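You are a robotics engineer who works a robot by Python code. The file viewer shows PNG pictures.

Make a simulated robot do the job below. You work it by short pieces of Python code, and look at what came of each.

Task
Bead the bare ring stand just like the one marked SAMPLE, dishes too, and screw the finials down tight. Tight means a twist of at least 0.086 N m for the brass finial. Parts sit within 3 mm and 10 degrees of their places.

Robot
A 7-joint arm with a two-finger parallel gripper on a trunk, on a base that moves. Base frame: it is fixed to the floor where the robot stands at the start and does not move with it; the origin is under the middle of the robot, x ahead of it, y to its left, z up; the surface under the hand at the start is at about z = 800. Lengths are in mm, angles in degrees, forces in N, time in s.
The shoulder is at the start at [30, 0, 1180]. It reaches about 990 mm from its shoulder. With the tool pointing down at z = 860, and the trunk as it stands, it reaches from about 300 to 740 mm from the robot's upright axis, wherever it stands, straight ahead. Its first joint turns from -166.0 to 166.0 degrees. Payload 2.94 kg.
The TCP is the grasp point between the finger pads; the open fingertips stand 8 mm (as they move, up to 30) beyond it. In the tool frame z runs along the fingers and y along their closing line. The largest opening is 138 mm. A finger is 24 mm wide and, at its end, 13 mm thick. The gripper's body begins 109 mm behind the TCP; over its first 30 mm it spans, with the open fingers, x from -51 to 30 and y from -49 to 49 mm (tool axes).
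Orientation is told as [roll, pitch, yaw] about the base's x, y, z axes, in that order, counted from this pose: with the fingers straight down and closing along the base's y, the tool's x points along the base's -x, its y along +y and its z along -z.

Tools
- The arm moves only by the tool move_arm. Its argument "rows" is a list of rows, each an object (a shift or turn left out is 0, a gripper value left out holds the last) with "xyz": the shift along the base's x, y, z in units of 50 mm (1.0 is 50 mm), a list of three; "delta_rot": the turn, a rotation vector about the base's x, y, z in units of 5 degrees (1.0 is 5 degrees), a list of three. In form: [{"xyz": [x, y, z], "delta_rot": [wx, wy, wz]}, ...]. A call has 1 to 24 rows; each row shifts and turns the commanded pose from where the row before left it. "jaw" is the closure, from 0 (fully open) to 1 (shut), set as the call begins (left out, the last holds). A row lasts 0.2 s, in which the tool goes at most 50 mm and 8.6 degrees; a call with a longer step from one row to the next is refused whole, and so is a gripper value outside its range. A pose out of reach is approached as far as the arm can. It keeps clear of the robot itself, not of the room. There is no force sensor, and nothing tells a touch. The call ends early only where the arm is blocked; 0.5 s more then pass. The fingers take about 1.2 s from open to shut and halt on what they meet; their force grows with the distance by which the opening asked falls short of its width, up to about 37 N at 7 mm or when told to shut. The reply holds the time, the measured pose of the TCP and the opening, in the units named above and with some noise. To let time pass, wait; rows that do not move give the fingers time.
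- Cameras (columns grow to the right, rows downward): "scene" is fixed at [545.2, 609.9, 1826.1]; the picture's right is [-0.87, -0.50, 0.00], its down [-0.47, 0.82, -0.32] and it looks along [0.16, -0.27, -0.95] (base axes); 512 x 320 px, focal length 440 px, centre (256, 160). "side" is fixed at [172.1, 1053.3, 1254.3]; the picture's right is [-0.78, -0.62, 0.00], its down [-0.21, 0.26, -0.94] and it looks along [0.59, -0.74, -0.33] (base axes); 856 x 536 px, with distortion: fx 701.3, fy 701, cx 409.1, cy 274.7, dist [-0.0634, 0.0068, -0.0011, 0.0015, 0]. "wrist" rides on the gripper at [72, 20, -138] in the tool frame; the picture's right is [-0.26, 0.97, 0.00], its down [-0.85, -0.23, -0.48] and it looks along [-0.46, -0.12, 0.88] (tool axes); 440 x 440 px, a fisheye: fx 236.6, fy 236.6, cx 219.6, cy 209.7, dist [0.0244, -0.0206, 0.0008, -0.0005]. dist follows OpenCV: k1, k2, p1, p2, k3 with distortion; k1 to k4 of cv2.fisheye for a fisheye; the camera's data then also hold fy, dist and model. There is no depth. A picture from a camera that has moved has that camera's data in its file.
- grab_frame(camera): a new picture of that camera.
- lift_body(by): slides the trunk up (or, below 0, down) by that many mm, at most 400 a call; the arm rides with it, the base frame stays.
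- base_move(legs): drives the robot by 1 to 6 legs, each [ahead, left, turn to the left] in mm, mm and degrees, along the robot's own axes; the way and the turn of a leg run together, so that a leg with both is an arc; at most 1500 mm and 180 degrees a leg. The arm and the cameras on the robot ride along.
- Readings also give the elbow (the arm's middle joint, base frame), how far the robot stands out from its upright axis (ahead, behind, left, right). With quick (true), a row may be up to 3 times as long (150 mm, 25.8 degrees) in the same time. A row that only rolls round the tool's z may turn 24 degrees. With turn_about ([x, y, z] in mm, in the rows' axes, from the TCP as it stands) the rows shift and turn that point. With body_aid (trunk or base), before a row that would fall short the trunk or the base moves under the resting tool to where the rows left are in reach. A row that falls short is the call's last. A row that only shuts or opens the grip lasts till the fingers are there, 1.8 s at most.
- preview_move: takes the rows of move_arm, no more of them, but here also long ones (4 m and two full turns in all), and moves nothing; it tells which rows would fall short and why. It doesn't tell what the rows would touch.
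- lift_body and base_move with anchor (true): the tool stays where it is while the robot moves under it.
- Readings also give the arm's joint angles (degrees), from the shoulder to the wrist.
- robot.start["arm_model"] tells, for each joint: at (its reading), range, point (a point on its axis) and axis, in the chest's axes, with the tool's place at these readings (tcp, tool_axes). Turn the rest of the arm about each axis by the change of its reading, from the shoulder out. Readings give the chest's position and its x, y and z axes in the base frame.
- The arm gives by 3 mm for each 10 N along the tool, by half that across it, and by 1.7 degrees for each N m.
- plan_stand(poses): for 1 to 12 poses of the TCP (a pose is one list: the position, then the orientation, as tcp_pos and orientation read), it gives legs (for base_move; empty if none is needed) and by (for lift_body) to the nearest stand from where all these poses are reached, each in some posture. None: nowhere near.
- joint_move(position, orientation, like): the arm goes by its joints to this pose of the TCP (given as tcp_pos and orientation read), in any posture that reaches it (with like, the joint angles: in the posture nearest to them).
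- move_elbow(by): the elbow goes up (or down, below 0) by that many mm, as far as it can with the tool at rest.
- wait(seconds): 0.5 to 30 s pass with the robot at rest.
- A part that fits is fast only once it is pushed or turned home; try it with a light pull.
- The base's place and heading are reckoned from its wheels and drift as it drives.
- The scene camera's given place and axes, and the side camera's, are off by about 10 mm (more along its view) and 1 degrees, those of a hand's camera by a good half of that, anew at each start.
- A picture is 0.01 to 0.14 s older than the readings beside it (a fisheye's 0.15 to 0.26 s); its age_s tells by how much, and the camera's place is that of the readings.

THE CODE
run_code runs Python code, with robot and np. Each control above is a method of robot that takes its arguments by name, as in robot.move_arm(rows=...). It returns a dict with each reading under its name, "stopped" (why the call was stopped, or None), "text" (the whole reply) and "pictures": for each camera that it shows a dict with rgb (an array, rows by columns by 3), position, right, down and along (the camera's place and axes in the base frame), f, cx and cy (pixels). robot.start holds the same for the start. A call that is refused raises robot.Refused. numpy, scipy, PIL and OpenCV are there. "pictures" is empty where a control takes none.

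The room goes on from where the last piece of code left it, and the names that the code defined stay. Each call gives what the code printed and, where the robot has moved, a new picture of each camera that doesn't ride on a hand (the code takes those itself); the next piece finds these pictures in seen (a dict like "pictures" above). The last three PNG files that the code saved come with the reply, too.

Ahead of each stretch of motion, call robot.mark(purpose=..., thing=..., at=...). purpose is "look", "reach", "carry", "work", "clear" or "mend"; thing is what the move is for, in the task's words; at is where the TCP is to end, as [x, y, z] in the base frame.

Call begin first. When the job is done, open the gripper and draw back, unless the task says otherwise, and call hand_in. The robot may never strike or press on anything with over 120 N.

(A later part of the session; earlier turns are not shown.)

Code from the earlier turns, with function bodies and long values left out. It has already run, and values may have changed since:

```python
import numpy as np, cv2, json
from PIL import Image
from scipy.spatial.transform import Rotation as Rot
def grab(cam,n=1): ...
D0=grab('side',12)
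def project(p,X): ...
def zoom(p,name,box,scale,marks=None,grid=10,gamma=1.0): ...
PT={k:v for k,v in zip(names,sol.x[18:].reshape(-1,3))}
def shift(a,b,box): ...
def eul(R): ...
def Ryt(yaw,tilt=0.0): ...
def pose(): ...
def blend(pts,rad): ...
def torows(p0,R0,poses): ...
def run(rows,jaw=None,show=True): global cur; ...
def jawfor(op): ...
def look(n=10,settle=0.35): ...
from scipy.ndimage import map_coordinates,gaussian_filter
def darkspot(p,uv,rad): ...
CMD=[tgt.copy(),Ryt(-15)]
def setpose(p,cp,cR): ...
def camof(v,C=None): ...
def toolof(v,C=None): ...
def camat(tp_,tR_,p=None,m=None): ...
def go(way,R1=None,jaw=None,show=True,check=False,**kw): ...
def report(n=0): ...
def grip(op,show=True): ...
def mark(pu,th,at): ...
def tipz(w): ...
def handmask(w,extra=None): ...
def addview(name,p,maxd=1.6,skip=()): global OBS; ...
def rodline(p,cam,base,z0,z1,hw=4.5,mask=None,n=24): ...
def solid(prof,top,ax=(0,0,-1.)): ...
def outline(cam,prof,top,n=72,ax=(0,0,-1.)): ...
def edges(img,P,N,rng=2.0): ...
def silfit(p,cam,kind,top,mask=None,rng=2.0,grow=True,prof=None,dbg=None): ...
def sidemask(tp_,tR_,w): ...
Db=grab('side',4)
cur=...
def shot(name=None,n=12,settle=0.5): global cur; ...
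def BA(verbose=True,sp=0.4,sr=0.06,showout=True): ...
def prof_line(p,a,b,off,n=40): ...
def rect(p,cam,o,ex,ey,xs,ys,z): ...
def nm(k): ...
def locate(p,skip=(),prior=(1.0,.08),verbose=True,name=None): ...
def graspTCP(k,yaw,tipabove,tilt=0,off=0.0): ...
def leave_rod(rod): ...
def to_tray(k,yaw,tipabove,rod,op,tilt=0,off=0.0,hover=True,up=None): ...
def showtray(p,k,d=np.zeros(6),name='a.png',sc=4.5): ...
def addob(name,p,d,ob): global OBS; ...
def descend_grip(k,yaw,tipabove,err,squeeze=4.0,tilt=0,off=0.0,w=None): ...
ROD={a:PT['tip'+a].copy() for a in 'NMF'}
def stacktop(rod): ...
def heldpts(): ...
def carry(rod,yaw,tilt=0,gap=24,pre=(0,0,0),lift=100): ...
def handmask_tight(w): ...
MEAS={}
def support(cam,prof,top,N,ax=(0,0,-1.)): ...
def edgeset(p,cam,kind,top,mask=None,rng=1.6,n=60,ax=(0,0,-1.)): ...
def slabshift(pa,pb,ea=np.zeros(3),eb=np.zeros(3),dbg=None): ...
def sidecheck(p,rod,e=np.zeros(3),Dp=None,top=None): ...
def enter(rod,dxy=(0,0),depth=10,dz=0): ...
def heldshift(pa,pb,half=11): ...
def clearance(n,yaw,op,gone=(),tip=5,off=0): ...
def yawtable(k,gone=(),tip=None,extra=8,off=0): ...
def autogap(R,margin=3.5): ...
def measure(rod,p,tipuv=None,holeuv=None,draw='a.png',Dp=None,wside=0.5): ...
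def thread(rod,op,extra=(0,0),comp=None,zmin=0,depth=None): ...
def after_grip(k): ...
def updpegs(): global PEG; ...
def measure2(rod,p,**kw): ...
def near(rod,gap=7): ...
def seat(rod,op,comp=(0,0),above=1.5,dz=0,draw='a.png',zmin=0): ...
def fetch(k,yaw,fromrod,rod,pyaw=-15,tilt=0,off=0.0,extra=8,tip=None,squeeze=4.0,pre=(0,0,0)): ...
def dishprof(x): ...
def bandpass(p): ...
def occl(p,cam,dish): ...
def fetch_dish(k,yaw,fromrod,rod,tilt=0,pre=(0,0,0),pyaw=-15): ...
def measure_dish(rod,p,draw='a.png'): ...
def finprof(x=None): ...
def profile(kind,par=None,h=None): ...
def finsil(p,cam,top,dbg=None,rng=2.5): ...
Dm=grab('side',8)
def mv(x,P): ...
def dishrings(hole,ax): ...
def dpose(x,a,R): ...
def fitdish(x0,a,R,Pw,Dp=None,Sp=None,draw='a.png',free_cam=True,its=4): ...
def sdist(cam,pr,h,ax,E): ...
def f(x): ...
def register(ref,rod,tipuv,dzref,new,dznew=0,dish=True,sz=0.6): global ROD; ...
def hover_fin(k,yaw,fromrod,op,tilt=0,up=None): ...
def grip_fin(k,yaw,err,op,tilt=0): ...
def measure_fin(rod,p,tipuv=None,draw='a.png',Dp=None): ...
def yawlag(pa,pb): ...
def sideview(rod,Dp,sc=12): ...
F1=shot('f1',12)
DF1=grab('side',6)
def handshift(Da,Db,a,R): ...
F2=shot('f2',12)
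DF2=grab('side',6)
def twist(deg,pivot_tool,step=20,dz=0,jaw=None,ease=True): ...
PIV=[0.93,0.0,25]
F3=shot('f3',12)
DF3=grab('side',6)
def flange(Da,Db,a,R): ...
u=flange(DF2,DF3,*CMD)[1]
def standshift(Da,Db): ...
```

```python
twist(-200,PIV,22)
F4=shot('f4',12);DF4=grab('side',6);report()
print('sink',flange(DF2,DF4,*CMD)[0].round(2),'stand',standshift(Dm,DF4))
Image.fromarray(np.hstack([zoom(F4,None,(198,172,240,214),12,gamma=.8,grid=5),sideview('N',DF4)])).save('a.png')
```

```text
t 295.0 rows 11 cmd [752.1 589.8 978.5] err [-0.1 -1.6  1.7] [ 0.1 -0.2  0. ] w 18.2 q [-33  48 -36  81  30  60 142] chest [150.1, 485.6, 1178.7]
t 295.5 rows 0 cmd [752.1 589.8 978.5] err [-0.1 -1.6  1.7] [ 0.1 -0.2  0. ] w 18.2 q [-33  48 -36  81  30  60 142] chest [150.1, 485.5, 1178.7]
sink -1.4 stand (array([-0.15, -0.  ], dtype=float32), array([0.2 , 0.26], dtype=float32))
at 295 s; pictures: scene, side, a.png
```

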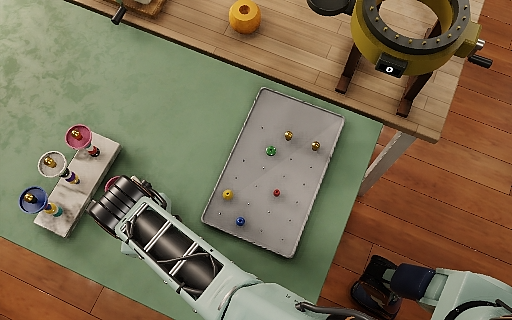

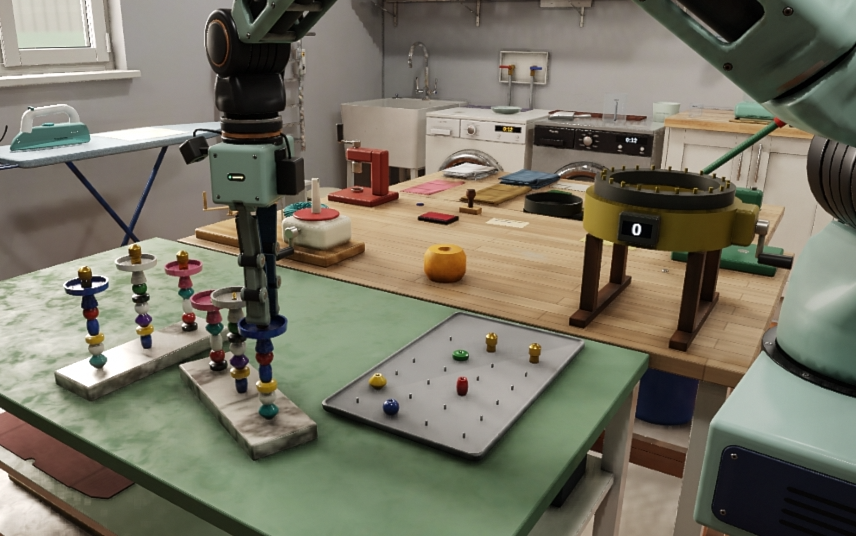

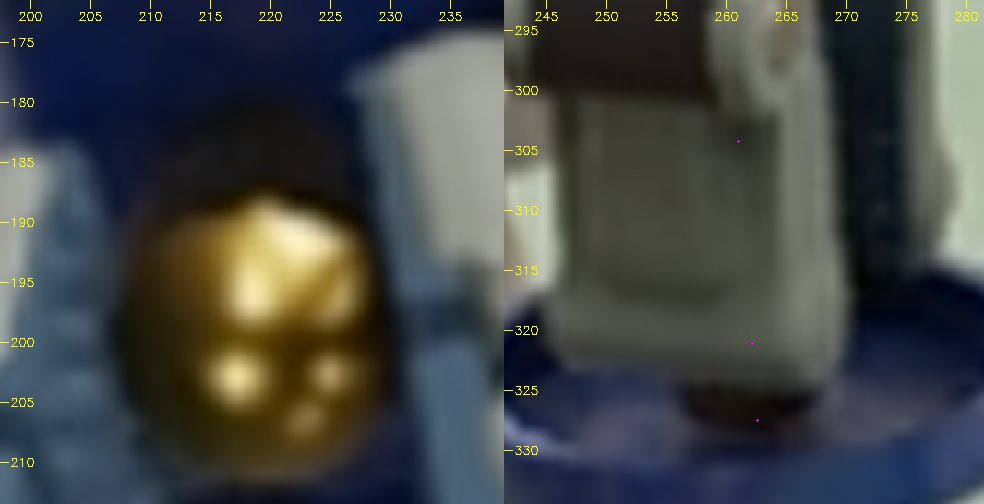

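```python
grip(26)
F5=shot('f5',12);print('spring back',yawlag(F4,F5).round(2))
def fin_in_tool(p,zt):
    cam=camat(np.zeros(3),p['cmd'][1]);t=p['cmd'][1]@np.array([0.3,0,zt]);dbg=[];w,s=finsil(p,cam,t,dbg);return p['cmd'][1].T@w,dbg[0],s
ft,e5,s=fin_in_tool(F5,10.2);print('finial in tool',ft.round(2),s[1].round(2))
c=CMD[0]+CMD[1]@np.array([ft[0],ft[1],0])
def rewind(deg,to,step=24):
    n=int(np.ceil(abs(deg)/step));wts=np.r_[.5,np.ones(n-1),.5];fr=np.cumsum(wts)/wts.sum();p0=CMD[0].copy()
    poses=[(p0+(to-p0)*min(1,2*f_),Rot.from_euler('z',deg*f_,degrees=True).as_matrix()@CMD[1]) for f_ in fr]
    rows=torows(CMD[0],CMD[1],poses)
    for r_ in rows: r_['delta_rot'][0]=r_['delta_rot'][1]=0.0
    r=run(rows,None,show=False);CMD[0],CMD[1]=poses[-1][0].copy(),poses[-1][1].copy();report(len(rows))
    if r['stopped']: raise RuntimeError('stopped')
rewind(300,c+[0,0,1.0],23.5)
F6=shot('f6',12);DF6=grab('side',6);ft6,e6,s=fin_in_tool(F6,11.2);print('finial in tool',ft6.round(2),s[1].round(2))
Image.fromarray(np.hstack([zoom(F5,None,(198,172,240,214),9,gamma=.7,grid=5,marks=e5),zoom(F6,None,(198,172,240,214),9,gamma=.7,grid=5,marks=e6),sideview('N',DF6,9)])).save('a.png')
```

```text
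t 296.1 rows 1 cmd [752.1 589.8 978.5] err [-1.8  0.3  0.6] [-0.1  0.3  0.1] w 25.8 q [-33  48 -36  81  30  61 143] chest [150.2, 485.7, 1178.6]
spring back [-0.78  0.83 -1.39 -0.19  0.32  0.03]
finial in tool [-0.65 -0.57 10.2 ] -0.62
t 299.9 rows 14 cmd [751.2 590.  979.5] err [-0.3  0.9  0.1] [-0.2 -0.1  0.4] w 25.8 q [   9   47   32   82  -27   59 -121] chest [150.3, 485.8, 1178.7]
finial in tool [ 1.08 -1.12 11.2 ] 0.24
at 300 s; pictures: scene, side, a.png
```

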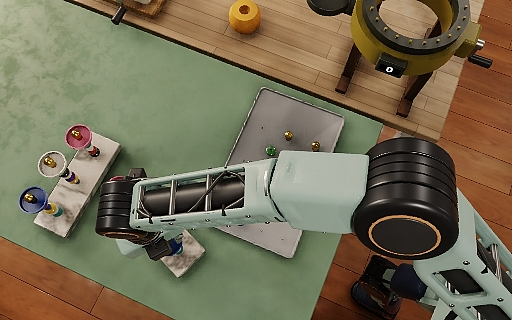

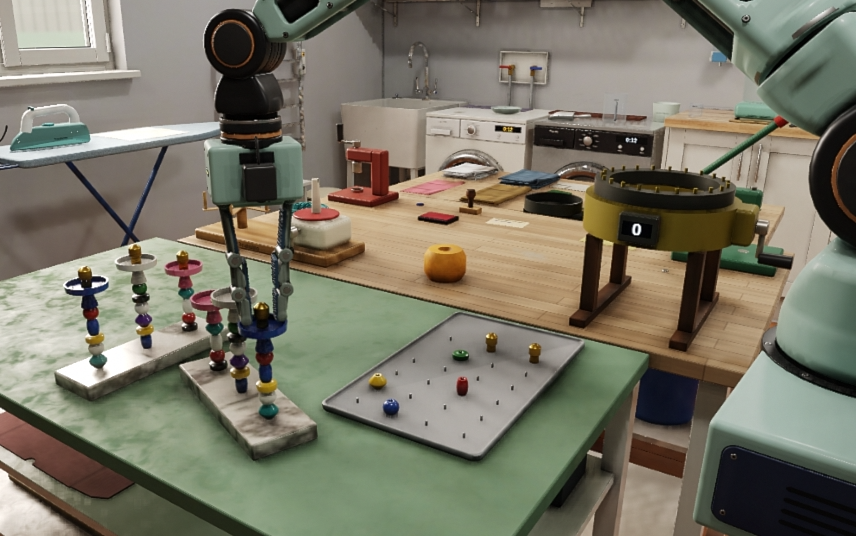

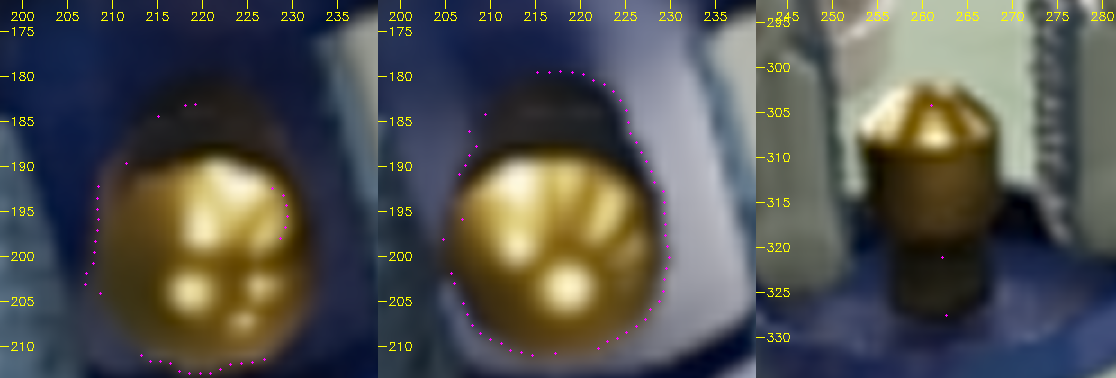

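```python
def regrip(ft,op):
    d=CMD[1]@np.array([ft[0],ft[1],0]);rows=[{'xyz':[float(x) for x in d/50]},{'xyz':[0,0,0]},{'xyz':[0,0,0]}]
    run(rows,jawfor(op),show=False);CMD[0]=CMD[0]+d;report(3)
mark('work','brass finial',CMD[0])
regrip(ft6,14.8)
F7=shot('f7',12,0);DF7=grab('side',6);ft7,e7,s=fin_in_tool(F7,11.2);print('finial in tool',ft7.round(2))
twist(-180,[ft7[0],0,25],22,dz=-0.8)
F8=shot('f8',12);DF8=grab('side',6);report()
print('sink',flange(DF7,DF8,*CMD)[0].round(2),'stand',standshift(Dm,DF8))
Image.fromarray(np.hstack([sideview('N',DF7,10),sideview('N',DF8,10),zoom(F8,None,(198,172,240,214),10,gamma=.7,grid=5)])).save('a.png')
```

```text
t 301.1 rows 3 cmd [752.8 590.3 979.5] err [-2.1  0.1 -0.4] [-0.1 -0.   0.2] w 18.0 q [   9   47   32   81  -27   59 -120] chest [150.4, 485.8, 1178.7]
finial in tool [ 6.10e-01 -1.00e-02  1.12e+01]
t 303.5 rows 10 cmd [753.8 589.7 978.7] err [0.2 0.7 1.3] [ 0.1  0.  -0.3] w 18.0 q [-16  44  -9  80   7  56  38] chest [150.6, 485.9, 1178.7]
t 304.0 rows 0 cmd [753.8 589.7 978.7] err [0.1 0.7 1.3] [ 0.1 -0.1 -0.3] w 18.0 q [-16  44  -9  80   7  56  38] chest [150.5, 485.8, 1178.7]
sink 0.18 stand (array([-0.23,  0.  ], dtype=float32), array([-0.01,  0.11], dtype=float32))
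at 304 s; pictures: scene, side, a.png
```

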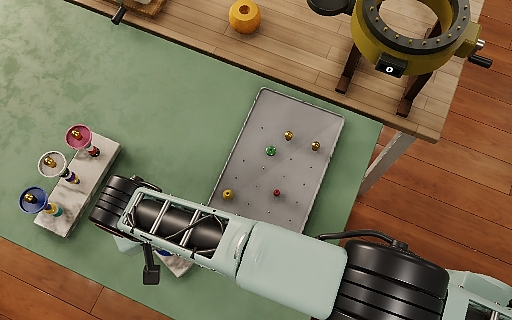

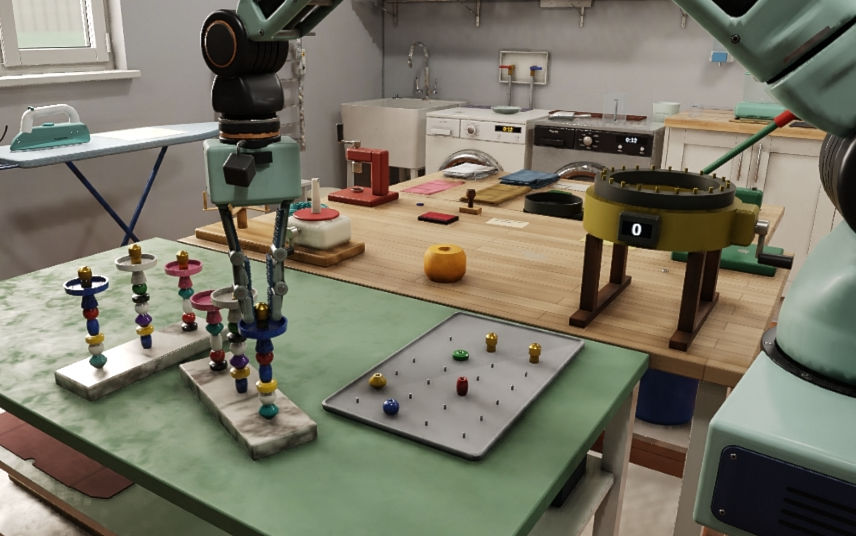

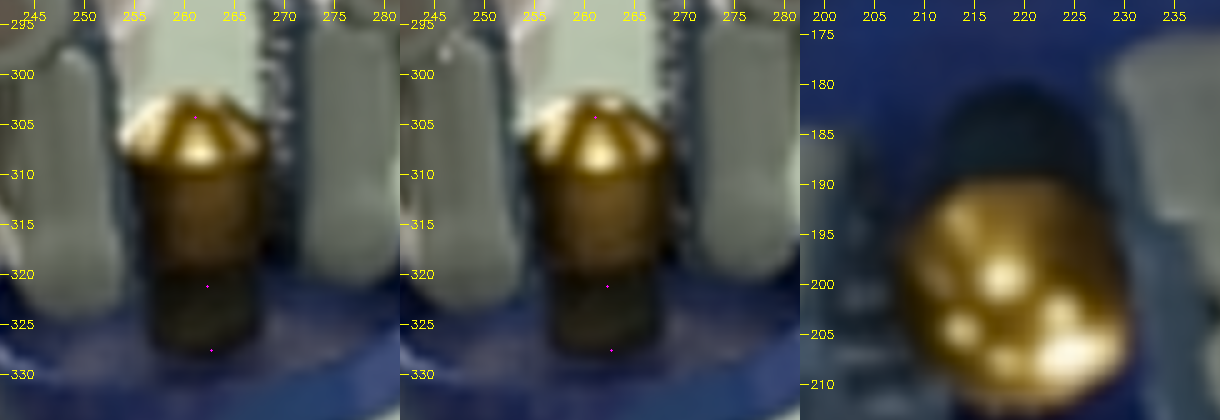

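```python
box=(255,299,268,312)
print('finial px',[shift(DF6['rgb'],D['rgb'],box) for D in(DF2,DF7,DF8)],[shift(DF6['rgb'],D['rgb'],(254,322,271,332)) for D in(DF2,DF7,DF8)])
Dh=MEAS['Dp']
i1=zoom(Dh,None,(246,296,280,342),10,gamma=.6,grid=5);i2=zoom(DF8,None,(246,296,280,342),10,gamma=.6,grid=5);i3=zoom(D0,None,(70,258,104,304),10,gamma=.7,grid=5)
Image.fromarray(np.hstack([i1,i2,i3])).save('a.png')
rimp=np.array([(28.3,0),(28.3,7.8)])
def heights(Dp,xy,zrim,ztop,maskd=None):
    cd=camof('D');out=[]
    for kind,pr,z in(('dish',rimp,zrim),('fin',finprof(),ztop)):
        top=np.r_[xy,z];P,N=outline(cd,pr,top,90);m=np.zeros((536,856),np.uint8);u=project(cd,top)[0]
        if kind=='dish':
            m[:,int(u[0])-11:int(u[0])+12]=1
            if maskd: m[:int(u[1])+3]=1
        else: m[int(project(cd,top-[0,0,14])[0][1]):]=1
        d,gr,sd=silfit(Dp,cd,kind,top,m,prof=pr,grow=False);out.append(z+d[1]/(project(cd,top+[0,0,1])-project(cd,top))[0][1])
    return np.round(out,2),round(out[1]-out[0],2)
for k in('sfB','sfW','sfP'): print(k,heights(D0,PT[k][:2],PT[k][2]-22.5,PT[k][2]))
print('bare dish',heights(Dh,ROD['N'][:2],944,968)[0][0],'now',heights(DF6,ROD['N'][:2],944,968,1),heights(DF8,ROD['N'][:2],944,968,1))
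```

```text
finial px [array([-0.37, -0.09], dtype=float32), array([-0.04, -0.12], dtype=float32), array([0.08, 0.01], dtype=float32)] [array([-0.06,  2.23], dtype=float32), array([ 0.23, -0.  ], dtype=float32), array([ 0.36, -0.03], dtype=float32)]
sfB (array([943.95, 965.2 ]), np.float64(21.25))
sfW (array([954.82, 978.64]), np.float64(23.82))
sfP (array([925.58, 946.99]), np.float64(21.41))
Traceback (most recent call last):
  File "code78", line 19, in <module>
    print('bare dish',heights(Dh,ROD['N'][:2],944,968)[0][0],'now',heights(DF6,ROD['N'][:2],944,968,1),heights(DF8,ROD['N'][:2],944,968,1))
                      ~~~~~~~^^^^^^^^^^^^^^^^^^^^^^^^^
  File "code78", line 16, in heights
    d,gr,sd=silfit(Dp,cd,kind,top,m,prof=pr,grow=False);out.append(z+d[1]/(project(cd,top+[0,0,1])-project(cd,top))[0][1])
                                                                     ~^^^
TypeError: 'NoneType' object is not subscriptable
at 304 s; pictures: a.png
```

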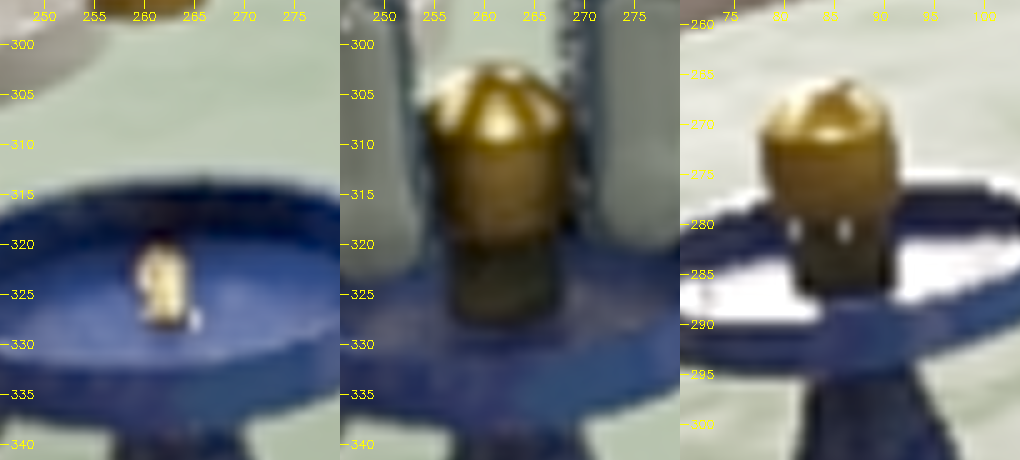

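```python
Ds=[('hover',Dh),('F2',DF2),('F3',DF3),('F4',DF4),('F6',DF6),('F8',DF8)]
for n,D in Ds[1:]:
    print(n,'front',shift(Dh['rgb'],D['rgb'],(248,333,280,344)),'right',shift(Dh['rgb'],D['rgb'],(281,316,292,336)),'left',shift(Dh['rgb'],D['rgb'],(236,324,246,338)),'foot',shift(Dh['rgb'],D['rgb'],(250,342,279,366)),'low',shift(Dh['rgb'],D['rgb'],(252,378,282,420)))
ims=[zoom(D,None,(232,295,294,368),6,gamma=.6,grid=10) for n,D in Ds]
Image.fromarray(np.vstack([np.hstack(ims[:3]),np.hstack(ims[3:])])).save('a.png')
for n,D in(('F1',DF1),('F2',DF2),('F6',DF6),('F7',DF7),('F8',DF8)):
    g=D['rgb'][296:314,260:263].mean(1);print(n,'blue',g[:,2].round().astype(int).tolist())
```

```text
F2 front [-0.08  0.03] right [ 0.02 -0.04] left [-0.14  0.15] foot [-0.08  0.13] low [-0.02  0.13]
F3 front [-0.15 -0.25] right [-0.12 -0.37] left [-0.02  0.03] foot [-0.04 -0.09] low [-0.08 -0.04]
F4 front [-0.12 -0.22] right [-0.02 -0.47] left [-0.08 -0.  ] foot [-0.1  -0.09] low [ 0.13 -0.05]
F6 front [-0.13 -0.28] right [ 0.23 -0.26] left [-0.17  0.4 ] foot [-0.08 -0.19] low [-0.06 -0.02]
F8 front [-0.12 -0.26] right [-0.11 -0.42] left [0.06 0.25] foot [-0.04 -0.03] low [-0.05  0.02]
F1 blue [148, 146, 148, 148, 146, 94, 54, 7, 8, 39, 76, 116, 120, 25, 0, 4, 7, 8]
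F2 blue [147, 145, 147, 148, 146, 93, 53, 8, 7, 39, 75, 115, 117, 24, 0, 4, 7, 9]
F6 blue [146, 145, 146, 146, 144, 133, 89, 33, 1, 25, 49, 87, 125, 41, 0, 5, 9, 10]
F7 blue [145, 143, 145, 146, 144, 134, 86, 29, 0, 22, 48, 86, 125, 40, 0, 6, 9, 11]
F8 blue [146, 144, 146, 146, 146, 142, 76, 51, 2, 16, 41, 76, 115, 92, 7, 3, 11, 13]
at 304 s; pictures: a.png
```

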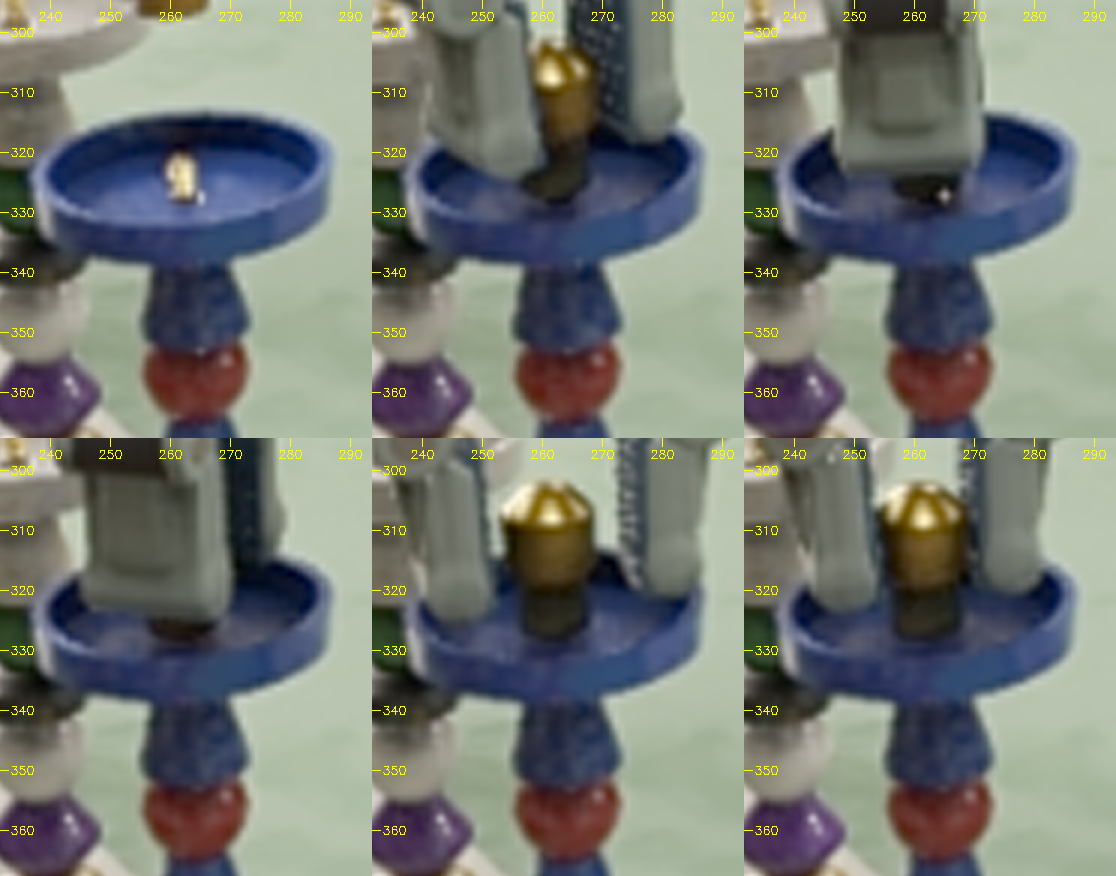

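```python
def curyaw(): return float(np.degrees(np.arctan2(-CMD[1][1,0],-CMD[1][0,0])))
def topv(Dp,rod):
    """height (mm over the rod's tip) of the finial's top outline in the side picture"""
    cd=camof('D');c=np.r_[ROD[rod][:2],ROD[rod][2]+22];u=project(cd,c)[0];vs=np.arange(u[1]-7,u[1]+5,.1);out=[]
    best=None
    for du in np.arange(-1.5,1.6,.5):
        b=map_coordinates(Dp['rgb'][:,:,2],[vs,np.full_like(vs,u[0]+du+FU[rod])],order=1);bg=b[:15].mean();i=np.argmax(b<bg*.55);out.append(vs[i])
    return round(22+(np.median(out)-u[1])/(project(cd,c+[0,0,1])[0][1]-u[1]),2)
FU={'N':-.3,'M':0,'F':0};TURN={'N':500}
print([topv(D,'N') for D in(DF2,DF6,DF7,DF8)])
def release_check(op=26):
    A=shot(None,10);e0=cur['orientation'][2];grip(op,show=False);B=shot(None,10);sb=yawlag(A,B)
    print('spring back',sb.round(2),'reading',round(cur['orientation'][2]-e0,1),'=> twist about %.2f N m'%(-sb[5]/1.7));return B,sb
twist(-122,[ft7[0],0,25],22,dz=-0.2);TURN['N']+=122
B,sb=release_check()
CEN={'N':np.array([753.0,590.0])}
rewind(312,np.r_[CEN['N'],CMD[0][2]],23.5)
F9=shot('f9',12);DF9=grab('side',6);ft,e9,s=fin_in_tool(F9,11.2);print('finial in tool',ft.round(2),'top',topv(DF9,'N'),'yaw',curyaw())
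Image.fromarray(np.hstack([zoom(F9,None,(198,172,240,214),9,gamma=.7,grid=5,marks=e9),sideview('N',DF9,9)])).save('a.png')
```

```text
[np.float64(24.19), np.float64(23.34), np.float64(23.34), np.float64(23.46)]
t 305.8 rows 7 cmd [752.7 589.7 978.5] err [-1.9 -0.8  0.7] [0.3 0.  0. ] w 18.0 q [-33  49 -36  81  31  60 144] chest [150.9, 485.5, 1181.1]
spring back [-0.06 -0.32 -0.75  0.03 -0.03  0.07] reading 0.6 => twist about -0.04 N m
t 310.9 rows 15 cmd [753.  590.  978.5] err [-0.7 -1.1 -0.5] [-0.1 -0.2  0.3] w 26.0 q [  10   48   34   81  -28   59 -130] chest [151.4, 485.7, 1181.1]
finial in tool [-0.62 -0.96 11.2 ] top 22.85 yaw 158.0
at 311 s; pictures: scene, side, a.png
```

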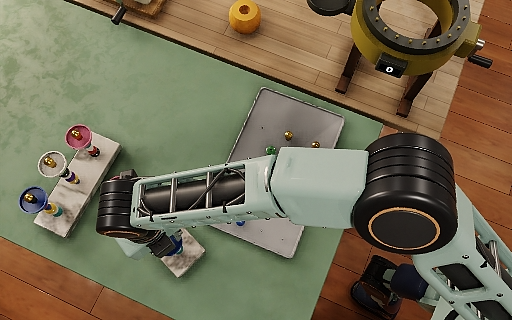

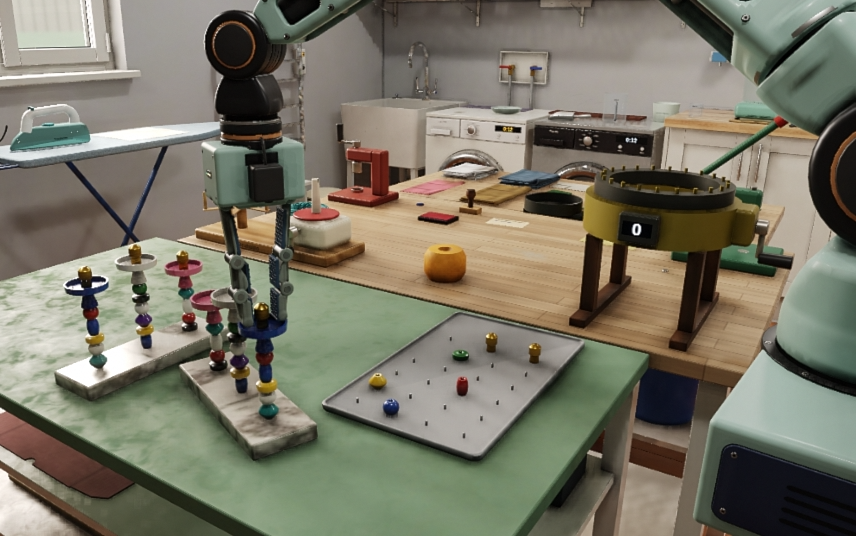

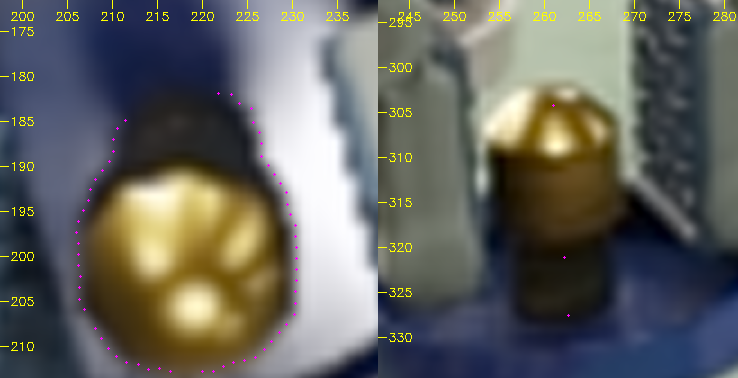

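```python
import inspect
mark('work','brass finial',CMD[0]);regrip(ft,14.8)
A=shot(None,10);ft,db,s=fin_in_tool(A,11.2);print('fin in tool',ft.round(2),s[1],cur['width'])
Dp=grab('side',5);print('topv',topv(Dp,'N'))
Image.fromarray(np.hstack([zoom(A,None,(197,182,243,228),11,gamma=.8,marks=db)[:504],sideview('N',Dp)[:504]])).save('a.png')
```

```text
t 312.4 rows 3 cmd [752.8 591.1 978.5] err [-0.3 -1.5  0.2] [ 0.  -0.2  0. ] w 18.0 q [  10   48   34   82  -28   59 -129] chest [151.3, 485.7, 1181.1]
fin in tool [-0.03 -0.38 11.2 ] 0.1223194171667073 18.0
topv 22.97
at 313 s; pictures: scene, side, a.png
```

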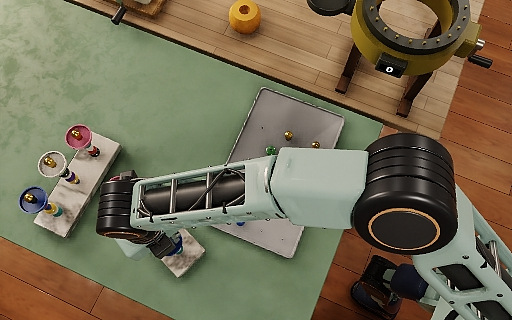

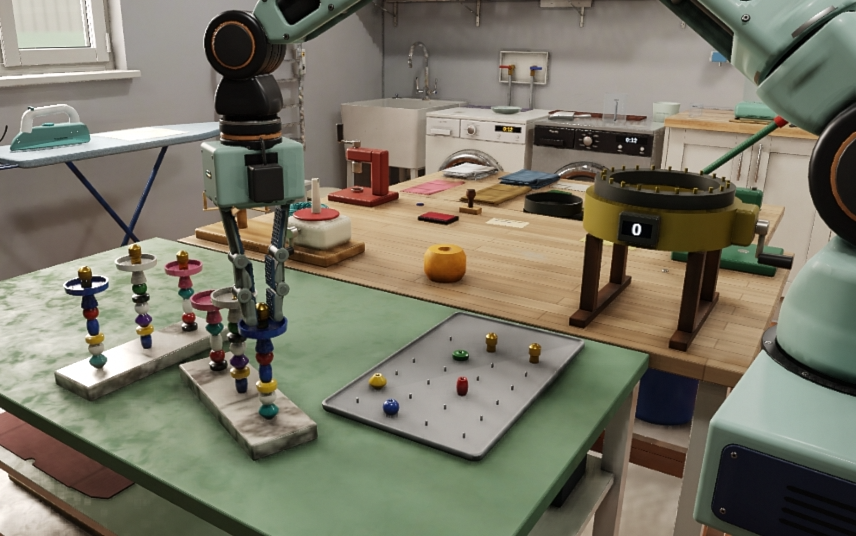

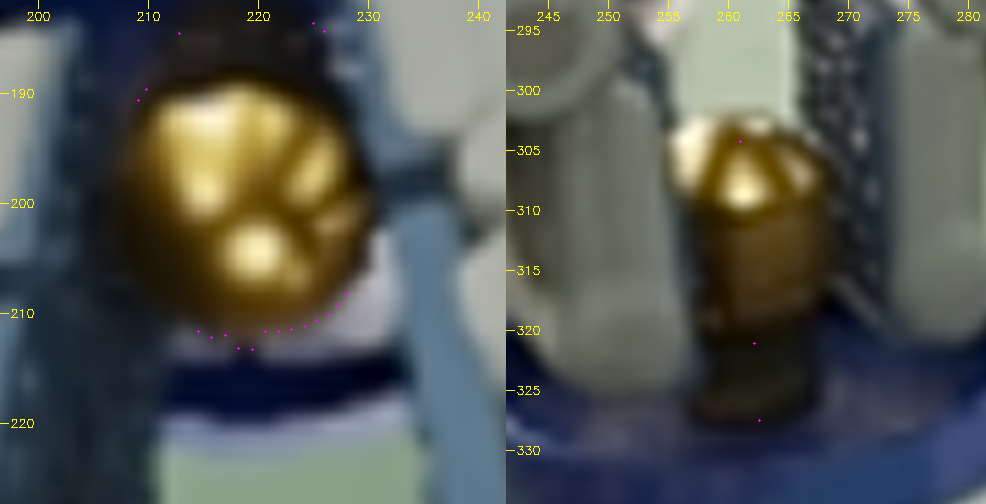

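```python
mark('work','brass finial',CMD[0]);grip(16.6)
Da=grab('side',5)
twist(-312,[ft[0],0,25],22,dz=-0.5);TURN['N']+=312
B,sb=release_check()
Dp=grab('side',5);print('topv',topv(Dp,'N'),'stand',standshift(Da,Dp))
ft,db,s=fin_in_tool(B,11.2);print('fin in tool',ft.round(2),s[1],cur['width'])
Image.fromarray(np.hstack([zoom(B,None,(197,182,243,228),11,gamma=.8,marks=db)[:504],sideview('N',Dp)[:504]])).save('a.png')
```

```text
t 313.7 rows 1 cmd [752.8 591.1 978.5] err [-0.3 -1.5  0.2] [ 0.  -0.2  0. ] w 18.0 q [  10   48   34   82  -28   59 -129] chest [151.4, 485.7, 1181.0]
t 317.4 rows 16 cmd [752.8 591.2 978. ] err [-0.3 -2.  -0.1] [ 0.2 -0.2 -0.3] w 18.0 q [-33  48 -36  81  30  60 145] chest [151.0, 486.2, 1180.5]
spring back [-1.25  0.99  0.49  0.01  0.04  0.48] reading 0.5 => twist about -0.28 N m
topv 26.75 stand (array([ 0.05, -0.  ], dtype=float32), array([0.23, 0.2 ], dtype=float32))
fin in tool [ 0.08 -0.17 11.2 ] -0.8447095176272522 26.3
at 319 s; pictures: scene, side, a.png
```

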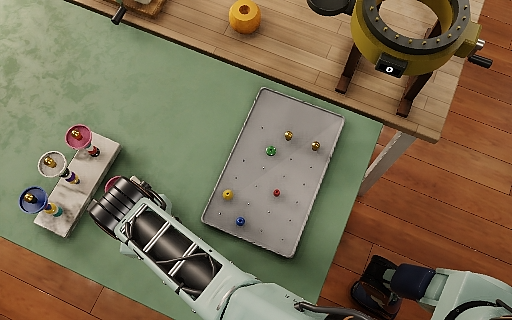

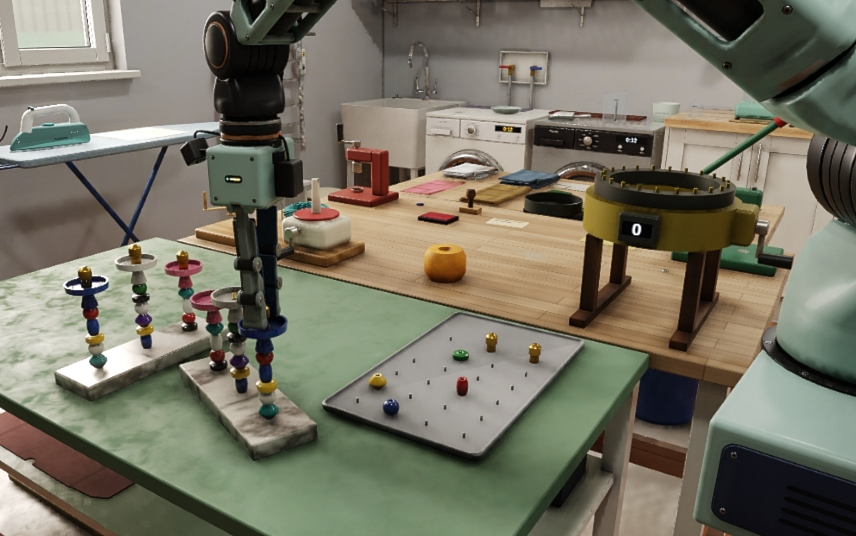

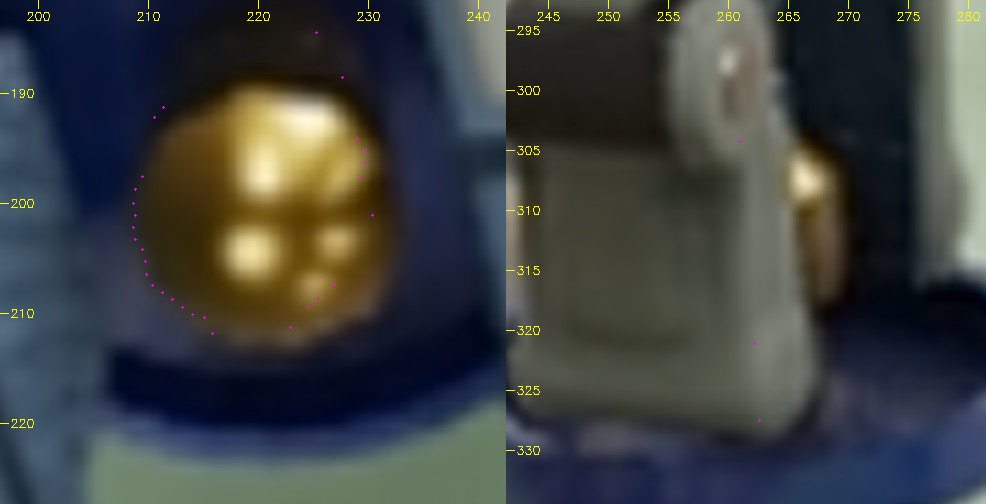

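```python
mark('work','brass finial',[753,590.8,978.2]);rewind(312,np.array([753.0,590.8,978.2]))
B=shot(None,10,0.6);Dp=grab('side',8);print('topv',topv(Dp,'N'),'stand',standshift(Da,Dp))
ft,db,s=fin_in_tool(B,11.2);print('fin in tool',ft.round(2),s[1],cur['width'],cur['orientation'])
Image.fromarray(np.hstack([zoom(B,None,(197,182,243,228),11,gamma=.8,marks=db)[:504],sideview('N',Dp)[:504]])).save('a.png')
```

```text
t 322.4 rows 14 cmd [753.  590.8 978.2] err [-1.8 -0.8  1. ] [ 0.1 -0.4  0.5] w 26.3 q [  10   48   34   81  -28   59 -130] chest [151.8, 485.5, 1179.3]
topv 22.37 stand (array([0.  , 0.01], dtype=float32), array([0.02, 0.02], dtype=float32))
fin in tool [-0.03 -0.34 11.2 ] 0.23111728077270655 26.3 [0.0, 0.2, 158.2]
at 323 s; pictures: scene, side, a.png
```

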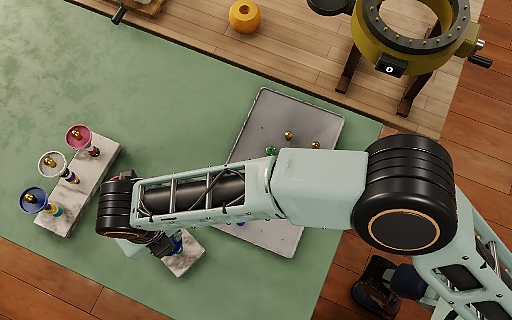

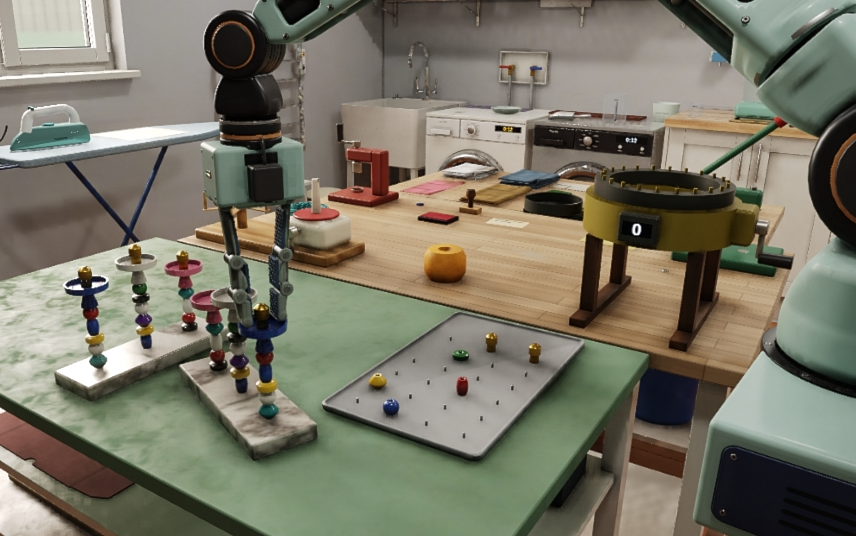

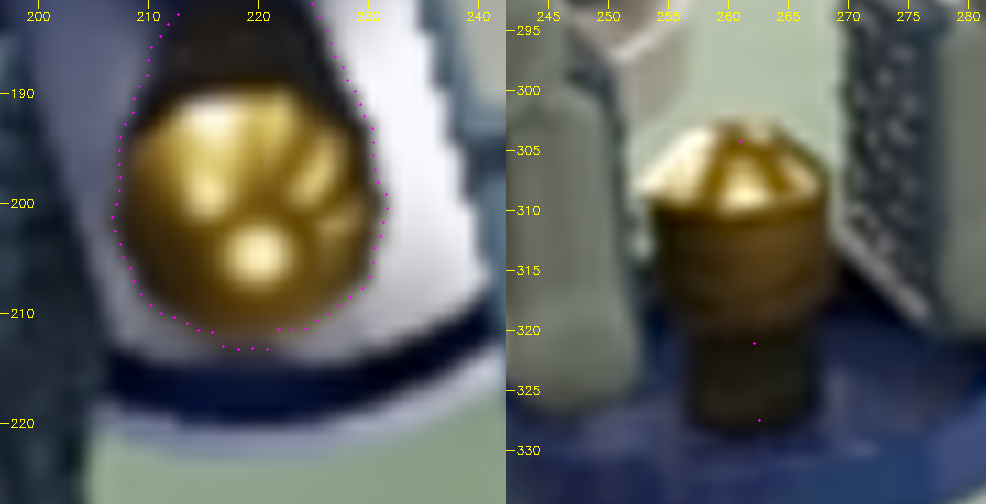

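```python
DN3=Dp
def stroke(deg,pivot_tool,step=22,dz=0,jaw=None,tail=(10,4,1.5,.5)):
    """clockwise stroke about the upright through a point of the tool; eases out"""
    tail=[t for t in tail if t<abs(deg)/2.2];body=abs(deg)-sum(tail);n=int(np.ceil(body/step+.5)) if body>step else 1
    w=np.r_[.5,np.ones(n-1)] if n>1 else np.ones(1);w=np.r_[w/w.sum()*body,tail];fr=np.cumsum(w)/abs(deg)
    c=CMD[0]+CMD[1]@np.array(pivot_tool,float);poses=[]
    for f_ in fr:
        Rz=Rot.from_euler('z',deg*f_,degrees=True).as_matrix();poses.append((c+Rz@(CMD[0]-c)+[0,0,dz*f_],Rz@CMD[1]))
    rows=torows(CMD[0],CMD[1],poses)
    for r_ in rows: r_['xyz']=[0.0 if abs(x)<1e-9 else x for x in r_['xyz']];r_['delta_rot'][0]=r_['delta_rot'][1]=0.0
    r=run(rows,jaw,show=False);CMD[0],CMD[1]=poses[-1][0].copy(),poses[-1][1].copy();report(len(rows))
    if r['stopped']: raise RuntimeError('stopped')
mark('work','brass finial',CMD[0]);regrip(ft,16.6)
A=shot(None,10);ft,db,s=fin_in_tool(A,11.2);print('fin in tool',ft.round(2),s[1],cur['width'])
stroke(-286,[ft[0],0,25],22,dz=-0.5);TURN['N']+=286
for i in range(3):
    cur=robot.wait(seconds=.5);print(cur['tcp_pos'],cur['orientation'],cur['joint angles'],cur['width'])
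A2=shot(None,10,0);Dp=grab('side',5);print('stand',standshift(Da,Dp))
Image.fromarray(np.hstack([zoom(A2,None,(197,182,243,228),11,gamma=.8)[:504],sideview('N',Dp)[:504]])).save('a.png')
```

```text
t 323.9 rows 3 cmd [753.1 591.1 978.2] err [-2.  -1.1  0.8] [-0.1 -0.2  0.2] w 17.8 q [  10   48   34   81  -28   59 -130] chest [151.8, 485.6, 1179.3]
fin in tool [-0.24 -0.31 11.2 ] 0.08499084497191374 17.8
t 328.2 rows 17 cmd [753.  591.4 977.7] err [ 1.2 -0.2 -0.1] [-0.  -0.5 -0.1] w 17.8 q [-30  47 -30  81  25  58 122] chest [152.3, 485.6, 1179.3]
[754.2, 591.2, 977.6] [0.4, 0.3, -128.1] [-29.8, 46.6, -30.3, 81.3, 25.4, 58.4, 122.0] 17.8
[754.2, 591.2, 977.6] [0.4, 0.3, -128.1] [-29.8, 46.6, -30.3, 81.3, 25.4, 58.4, 122.0] 17.8
[754.2, 591.2, 977.6] [0.4, 0.3, -128.1] [-29.8, 46.6, -30.3, 81.3, 25.4, 58.4, 122.0] 17.8
stand (array([0.1 , 0.06], dtype=float32), array([0.2 , 0.11], dtype=float32))
at 330 s; pictures: scene, side, a.png
```

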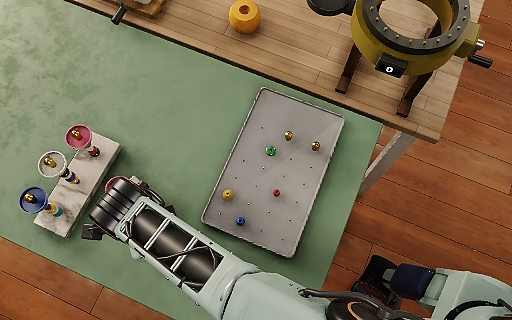

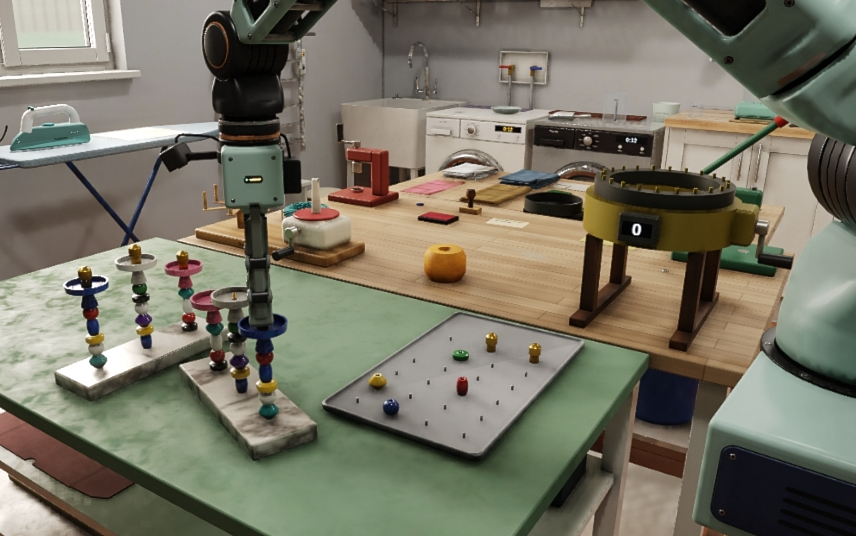

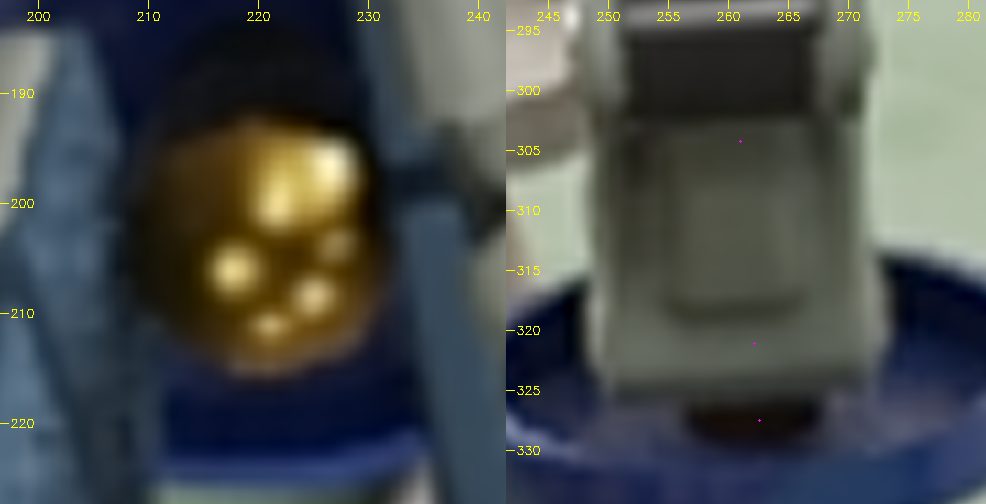

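```python
ft,db,s=fin_in_tool(A2,11.2);print('fin in tool',ft.round(2),s[1])
mark('work','brass finial',CMD[0]);grip(13.0)
A3=shot(None,10);print('after firm grip',yawlag(A2,A3).round(2),cur['orientation'],cur['width'])
Db=grab('side',5)
stroke(-4,[ft[0],0,25],3,tail=(1,.5));TURN['N']+=4
A4=shot(None,10);print('after twist',yawlag(A3,A4).round(2),cur['orientation'],curyaw(),cur['width'])
Dp=grab('side',5);print('stand',standshift(Db,Dp))
```

```text
Traceback (most recent call last):
  File "code88", line 1, in <module>
    ft,db,s=fin_in_tool(A2,11.2);print('fin in tool',ft.round(2),s[1])
            ~~~~~~~~~~~^^^^^^^^^
  File "code76", line 5, in fin_in_tool
    cam=camat(np.zeros(3),p['cmd'][1]);t=p['cmd'][1]@np.array([0.3,0,zt]);dbg=[];w,s=finsil(p,cam,t,dbg);return p['cmd'][1].T@w,dbg[0],s
                                                                                     ~~~~~~^^^^^^^^^^^^^
  File "code59", line 6, in finsil
    return onz(cam,project(cam,top)[0]+s[0],top[2])[0],s
                   ~~~~~~~~~~~~~~~~~~~^~~~~
TypeError: unsupported operand type(s) for +: 'float' and 'NoneType'
at 330 s; pictures: none, as the robot has not moved
```

```python
ft=np.array([-2.4,0,11.2])
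mark('work','brass finial',CMD[0]);grip(13.0)
A3=shot(None,10);print('after firm grip',yawlag(A2,A3).round(2),cur['orientation'],cur['width'])
Db=grab('side',5)
stroke(-4,[ft[0],0,25],3,tail=(1,.5));TURN['N']+=4
A4=shot(None,10);print('after twist',yawlag(A3,A4).round(2),cur['orientation'],curyaw(),cur['width'])
Dp=grab('side',5);print('stand',standshift(Db,Dp))
```

```text
t 330.2 rows 1 cmd [753.  591.4 977.7] err [ 1.3 -0.3 -0.1] [ 0.1 -0.1 -0.1] w 17.8 q [-30  47 -30  81  25  59 122] chest [152.2, 485.5, 1179.3]
after firm grip [ 0.19 -0.5  -0.19  0.13  0.37  0.11] [0.0, 0.1, -128.1] 17.8
t 331.5 rows 3 cmd [753.2 591.3 977.7] err [ 1.1 -0.3 -0.1] [ 0.2 -0.4 -0.2] w 17.8 q [-30  47 -31  81  26  59 125] chest [152.3, 485.5, 1179.3]
after twist [-0.36 -0.21 -0.61 -0.03 -0.3  -0.03] [0.2, 0.4, -132.2] -132.00000000000003 17.8
stand (array([ 0.03, -0.  ], dtype=float32), array([0.03, 0.01], dtype=float32))
at 332 s; pictures: scene, side
```

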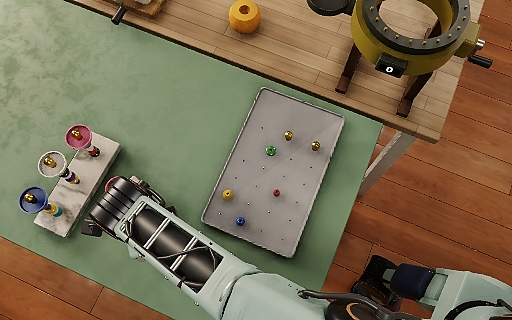

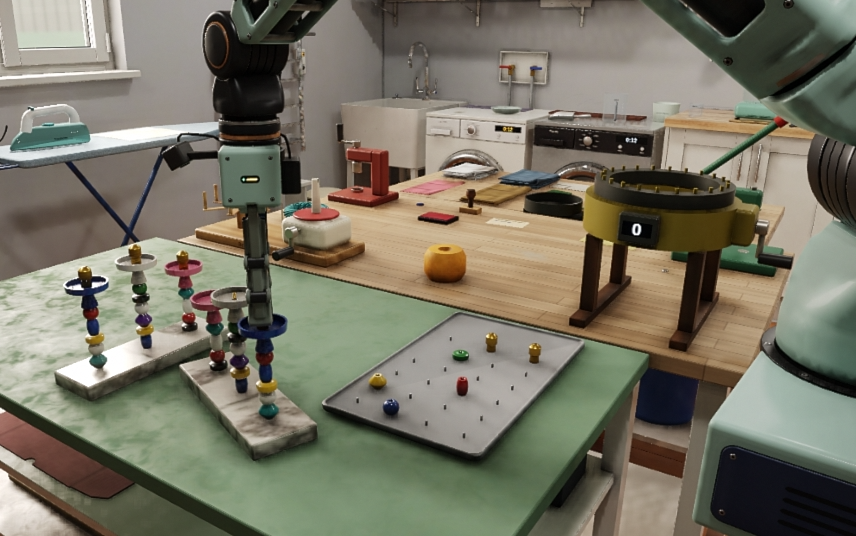

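```python
mark('work','brass finial',CMD[0])
for st in (10,12):
    stroke(-st,[ft[0],0,25],8,tail=(2,.6));TURN['N']+=st
    A5=shot(None,10);lg=yawlag(A4,A5);print('after twist',lg.round(2),cur['orientation'],curyaw(),cur['width'],cur['joint angles'])
    Dp=grab('side',5);ss=standshift(Db,Dp);print('stand',ss)
    if abs(ss[0]).max()>.4 or lg[5]>.5: break
Image.fromarray(np.hstack([zoom(A4,None,(190,176,250,236),8,gamma=.7),zoom(A5,None,(190,176,250,236),8,gamma=.7)])).save('a.png')
```

```text
t 332.8 rows 3 cmd [753.4 591.  977.7] err [ 0.9 -0.1 -0.1] [ 0.  -0.5 -0.2] w 17.8 q [-32  47 -33  81  28  59 134] chest [152.3, 486.3, 1178.8]
after twist [-0.74  0.21 -0.01 -0.13 -0.18  0.  ] [0.2, 0.4, -142.2] -142.00000000000003 17.8 [-31.5, 47.4, -33.2, 81.3, 28.0, 59.0, 134.4]
stand (array([-0.01, -0.03], dtype=float32), array([0.06, 0.08], dtype=float32))
t 334.4 rows 4 cmd [753.7 590.6 977.7] err [ 0.9  0.1 -0.1] [-0.  -0.1 -0.1] w 17.8 q [-33  48 -36  81  30  60 145] chest [152.2, 486.4, 1178.8]
after twist [-0.53  0.25  0.15 -0.24  0.15  0.2 ] [0.1, 0.1, -154.1] -154.0 17.8 [-32.7, 48.4, -35.6, 80.7, 30.1, 60.3, 145.0]
stand (array([-0.05, -0.03], dtype=float32), array([0.07, 0.11], dtype=float32))
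at 335 s; pictures: scene, side, a.png
```

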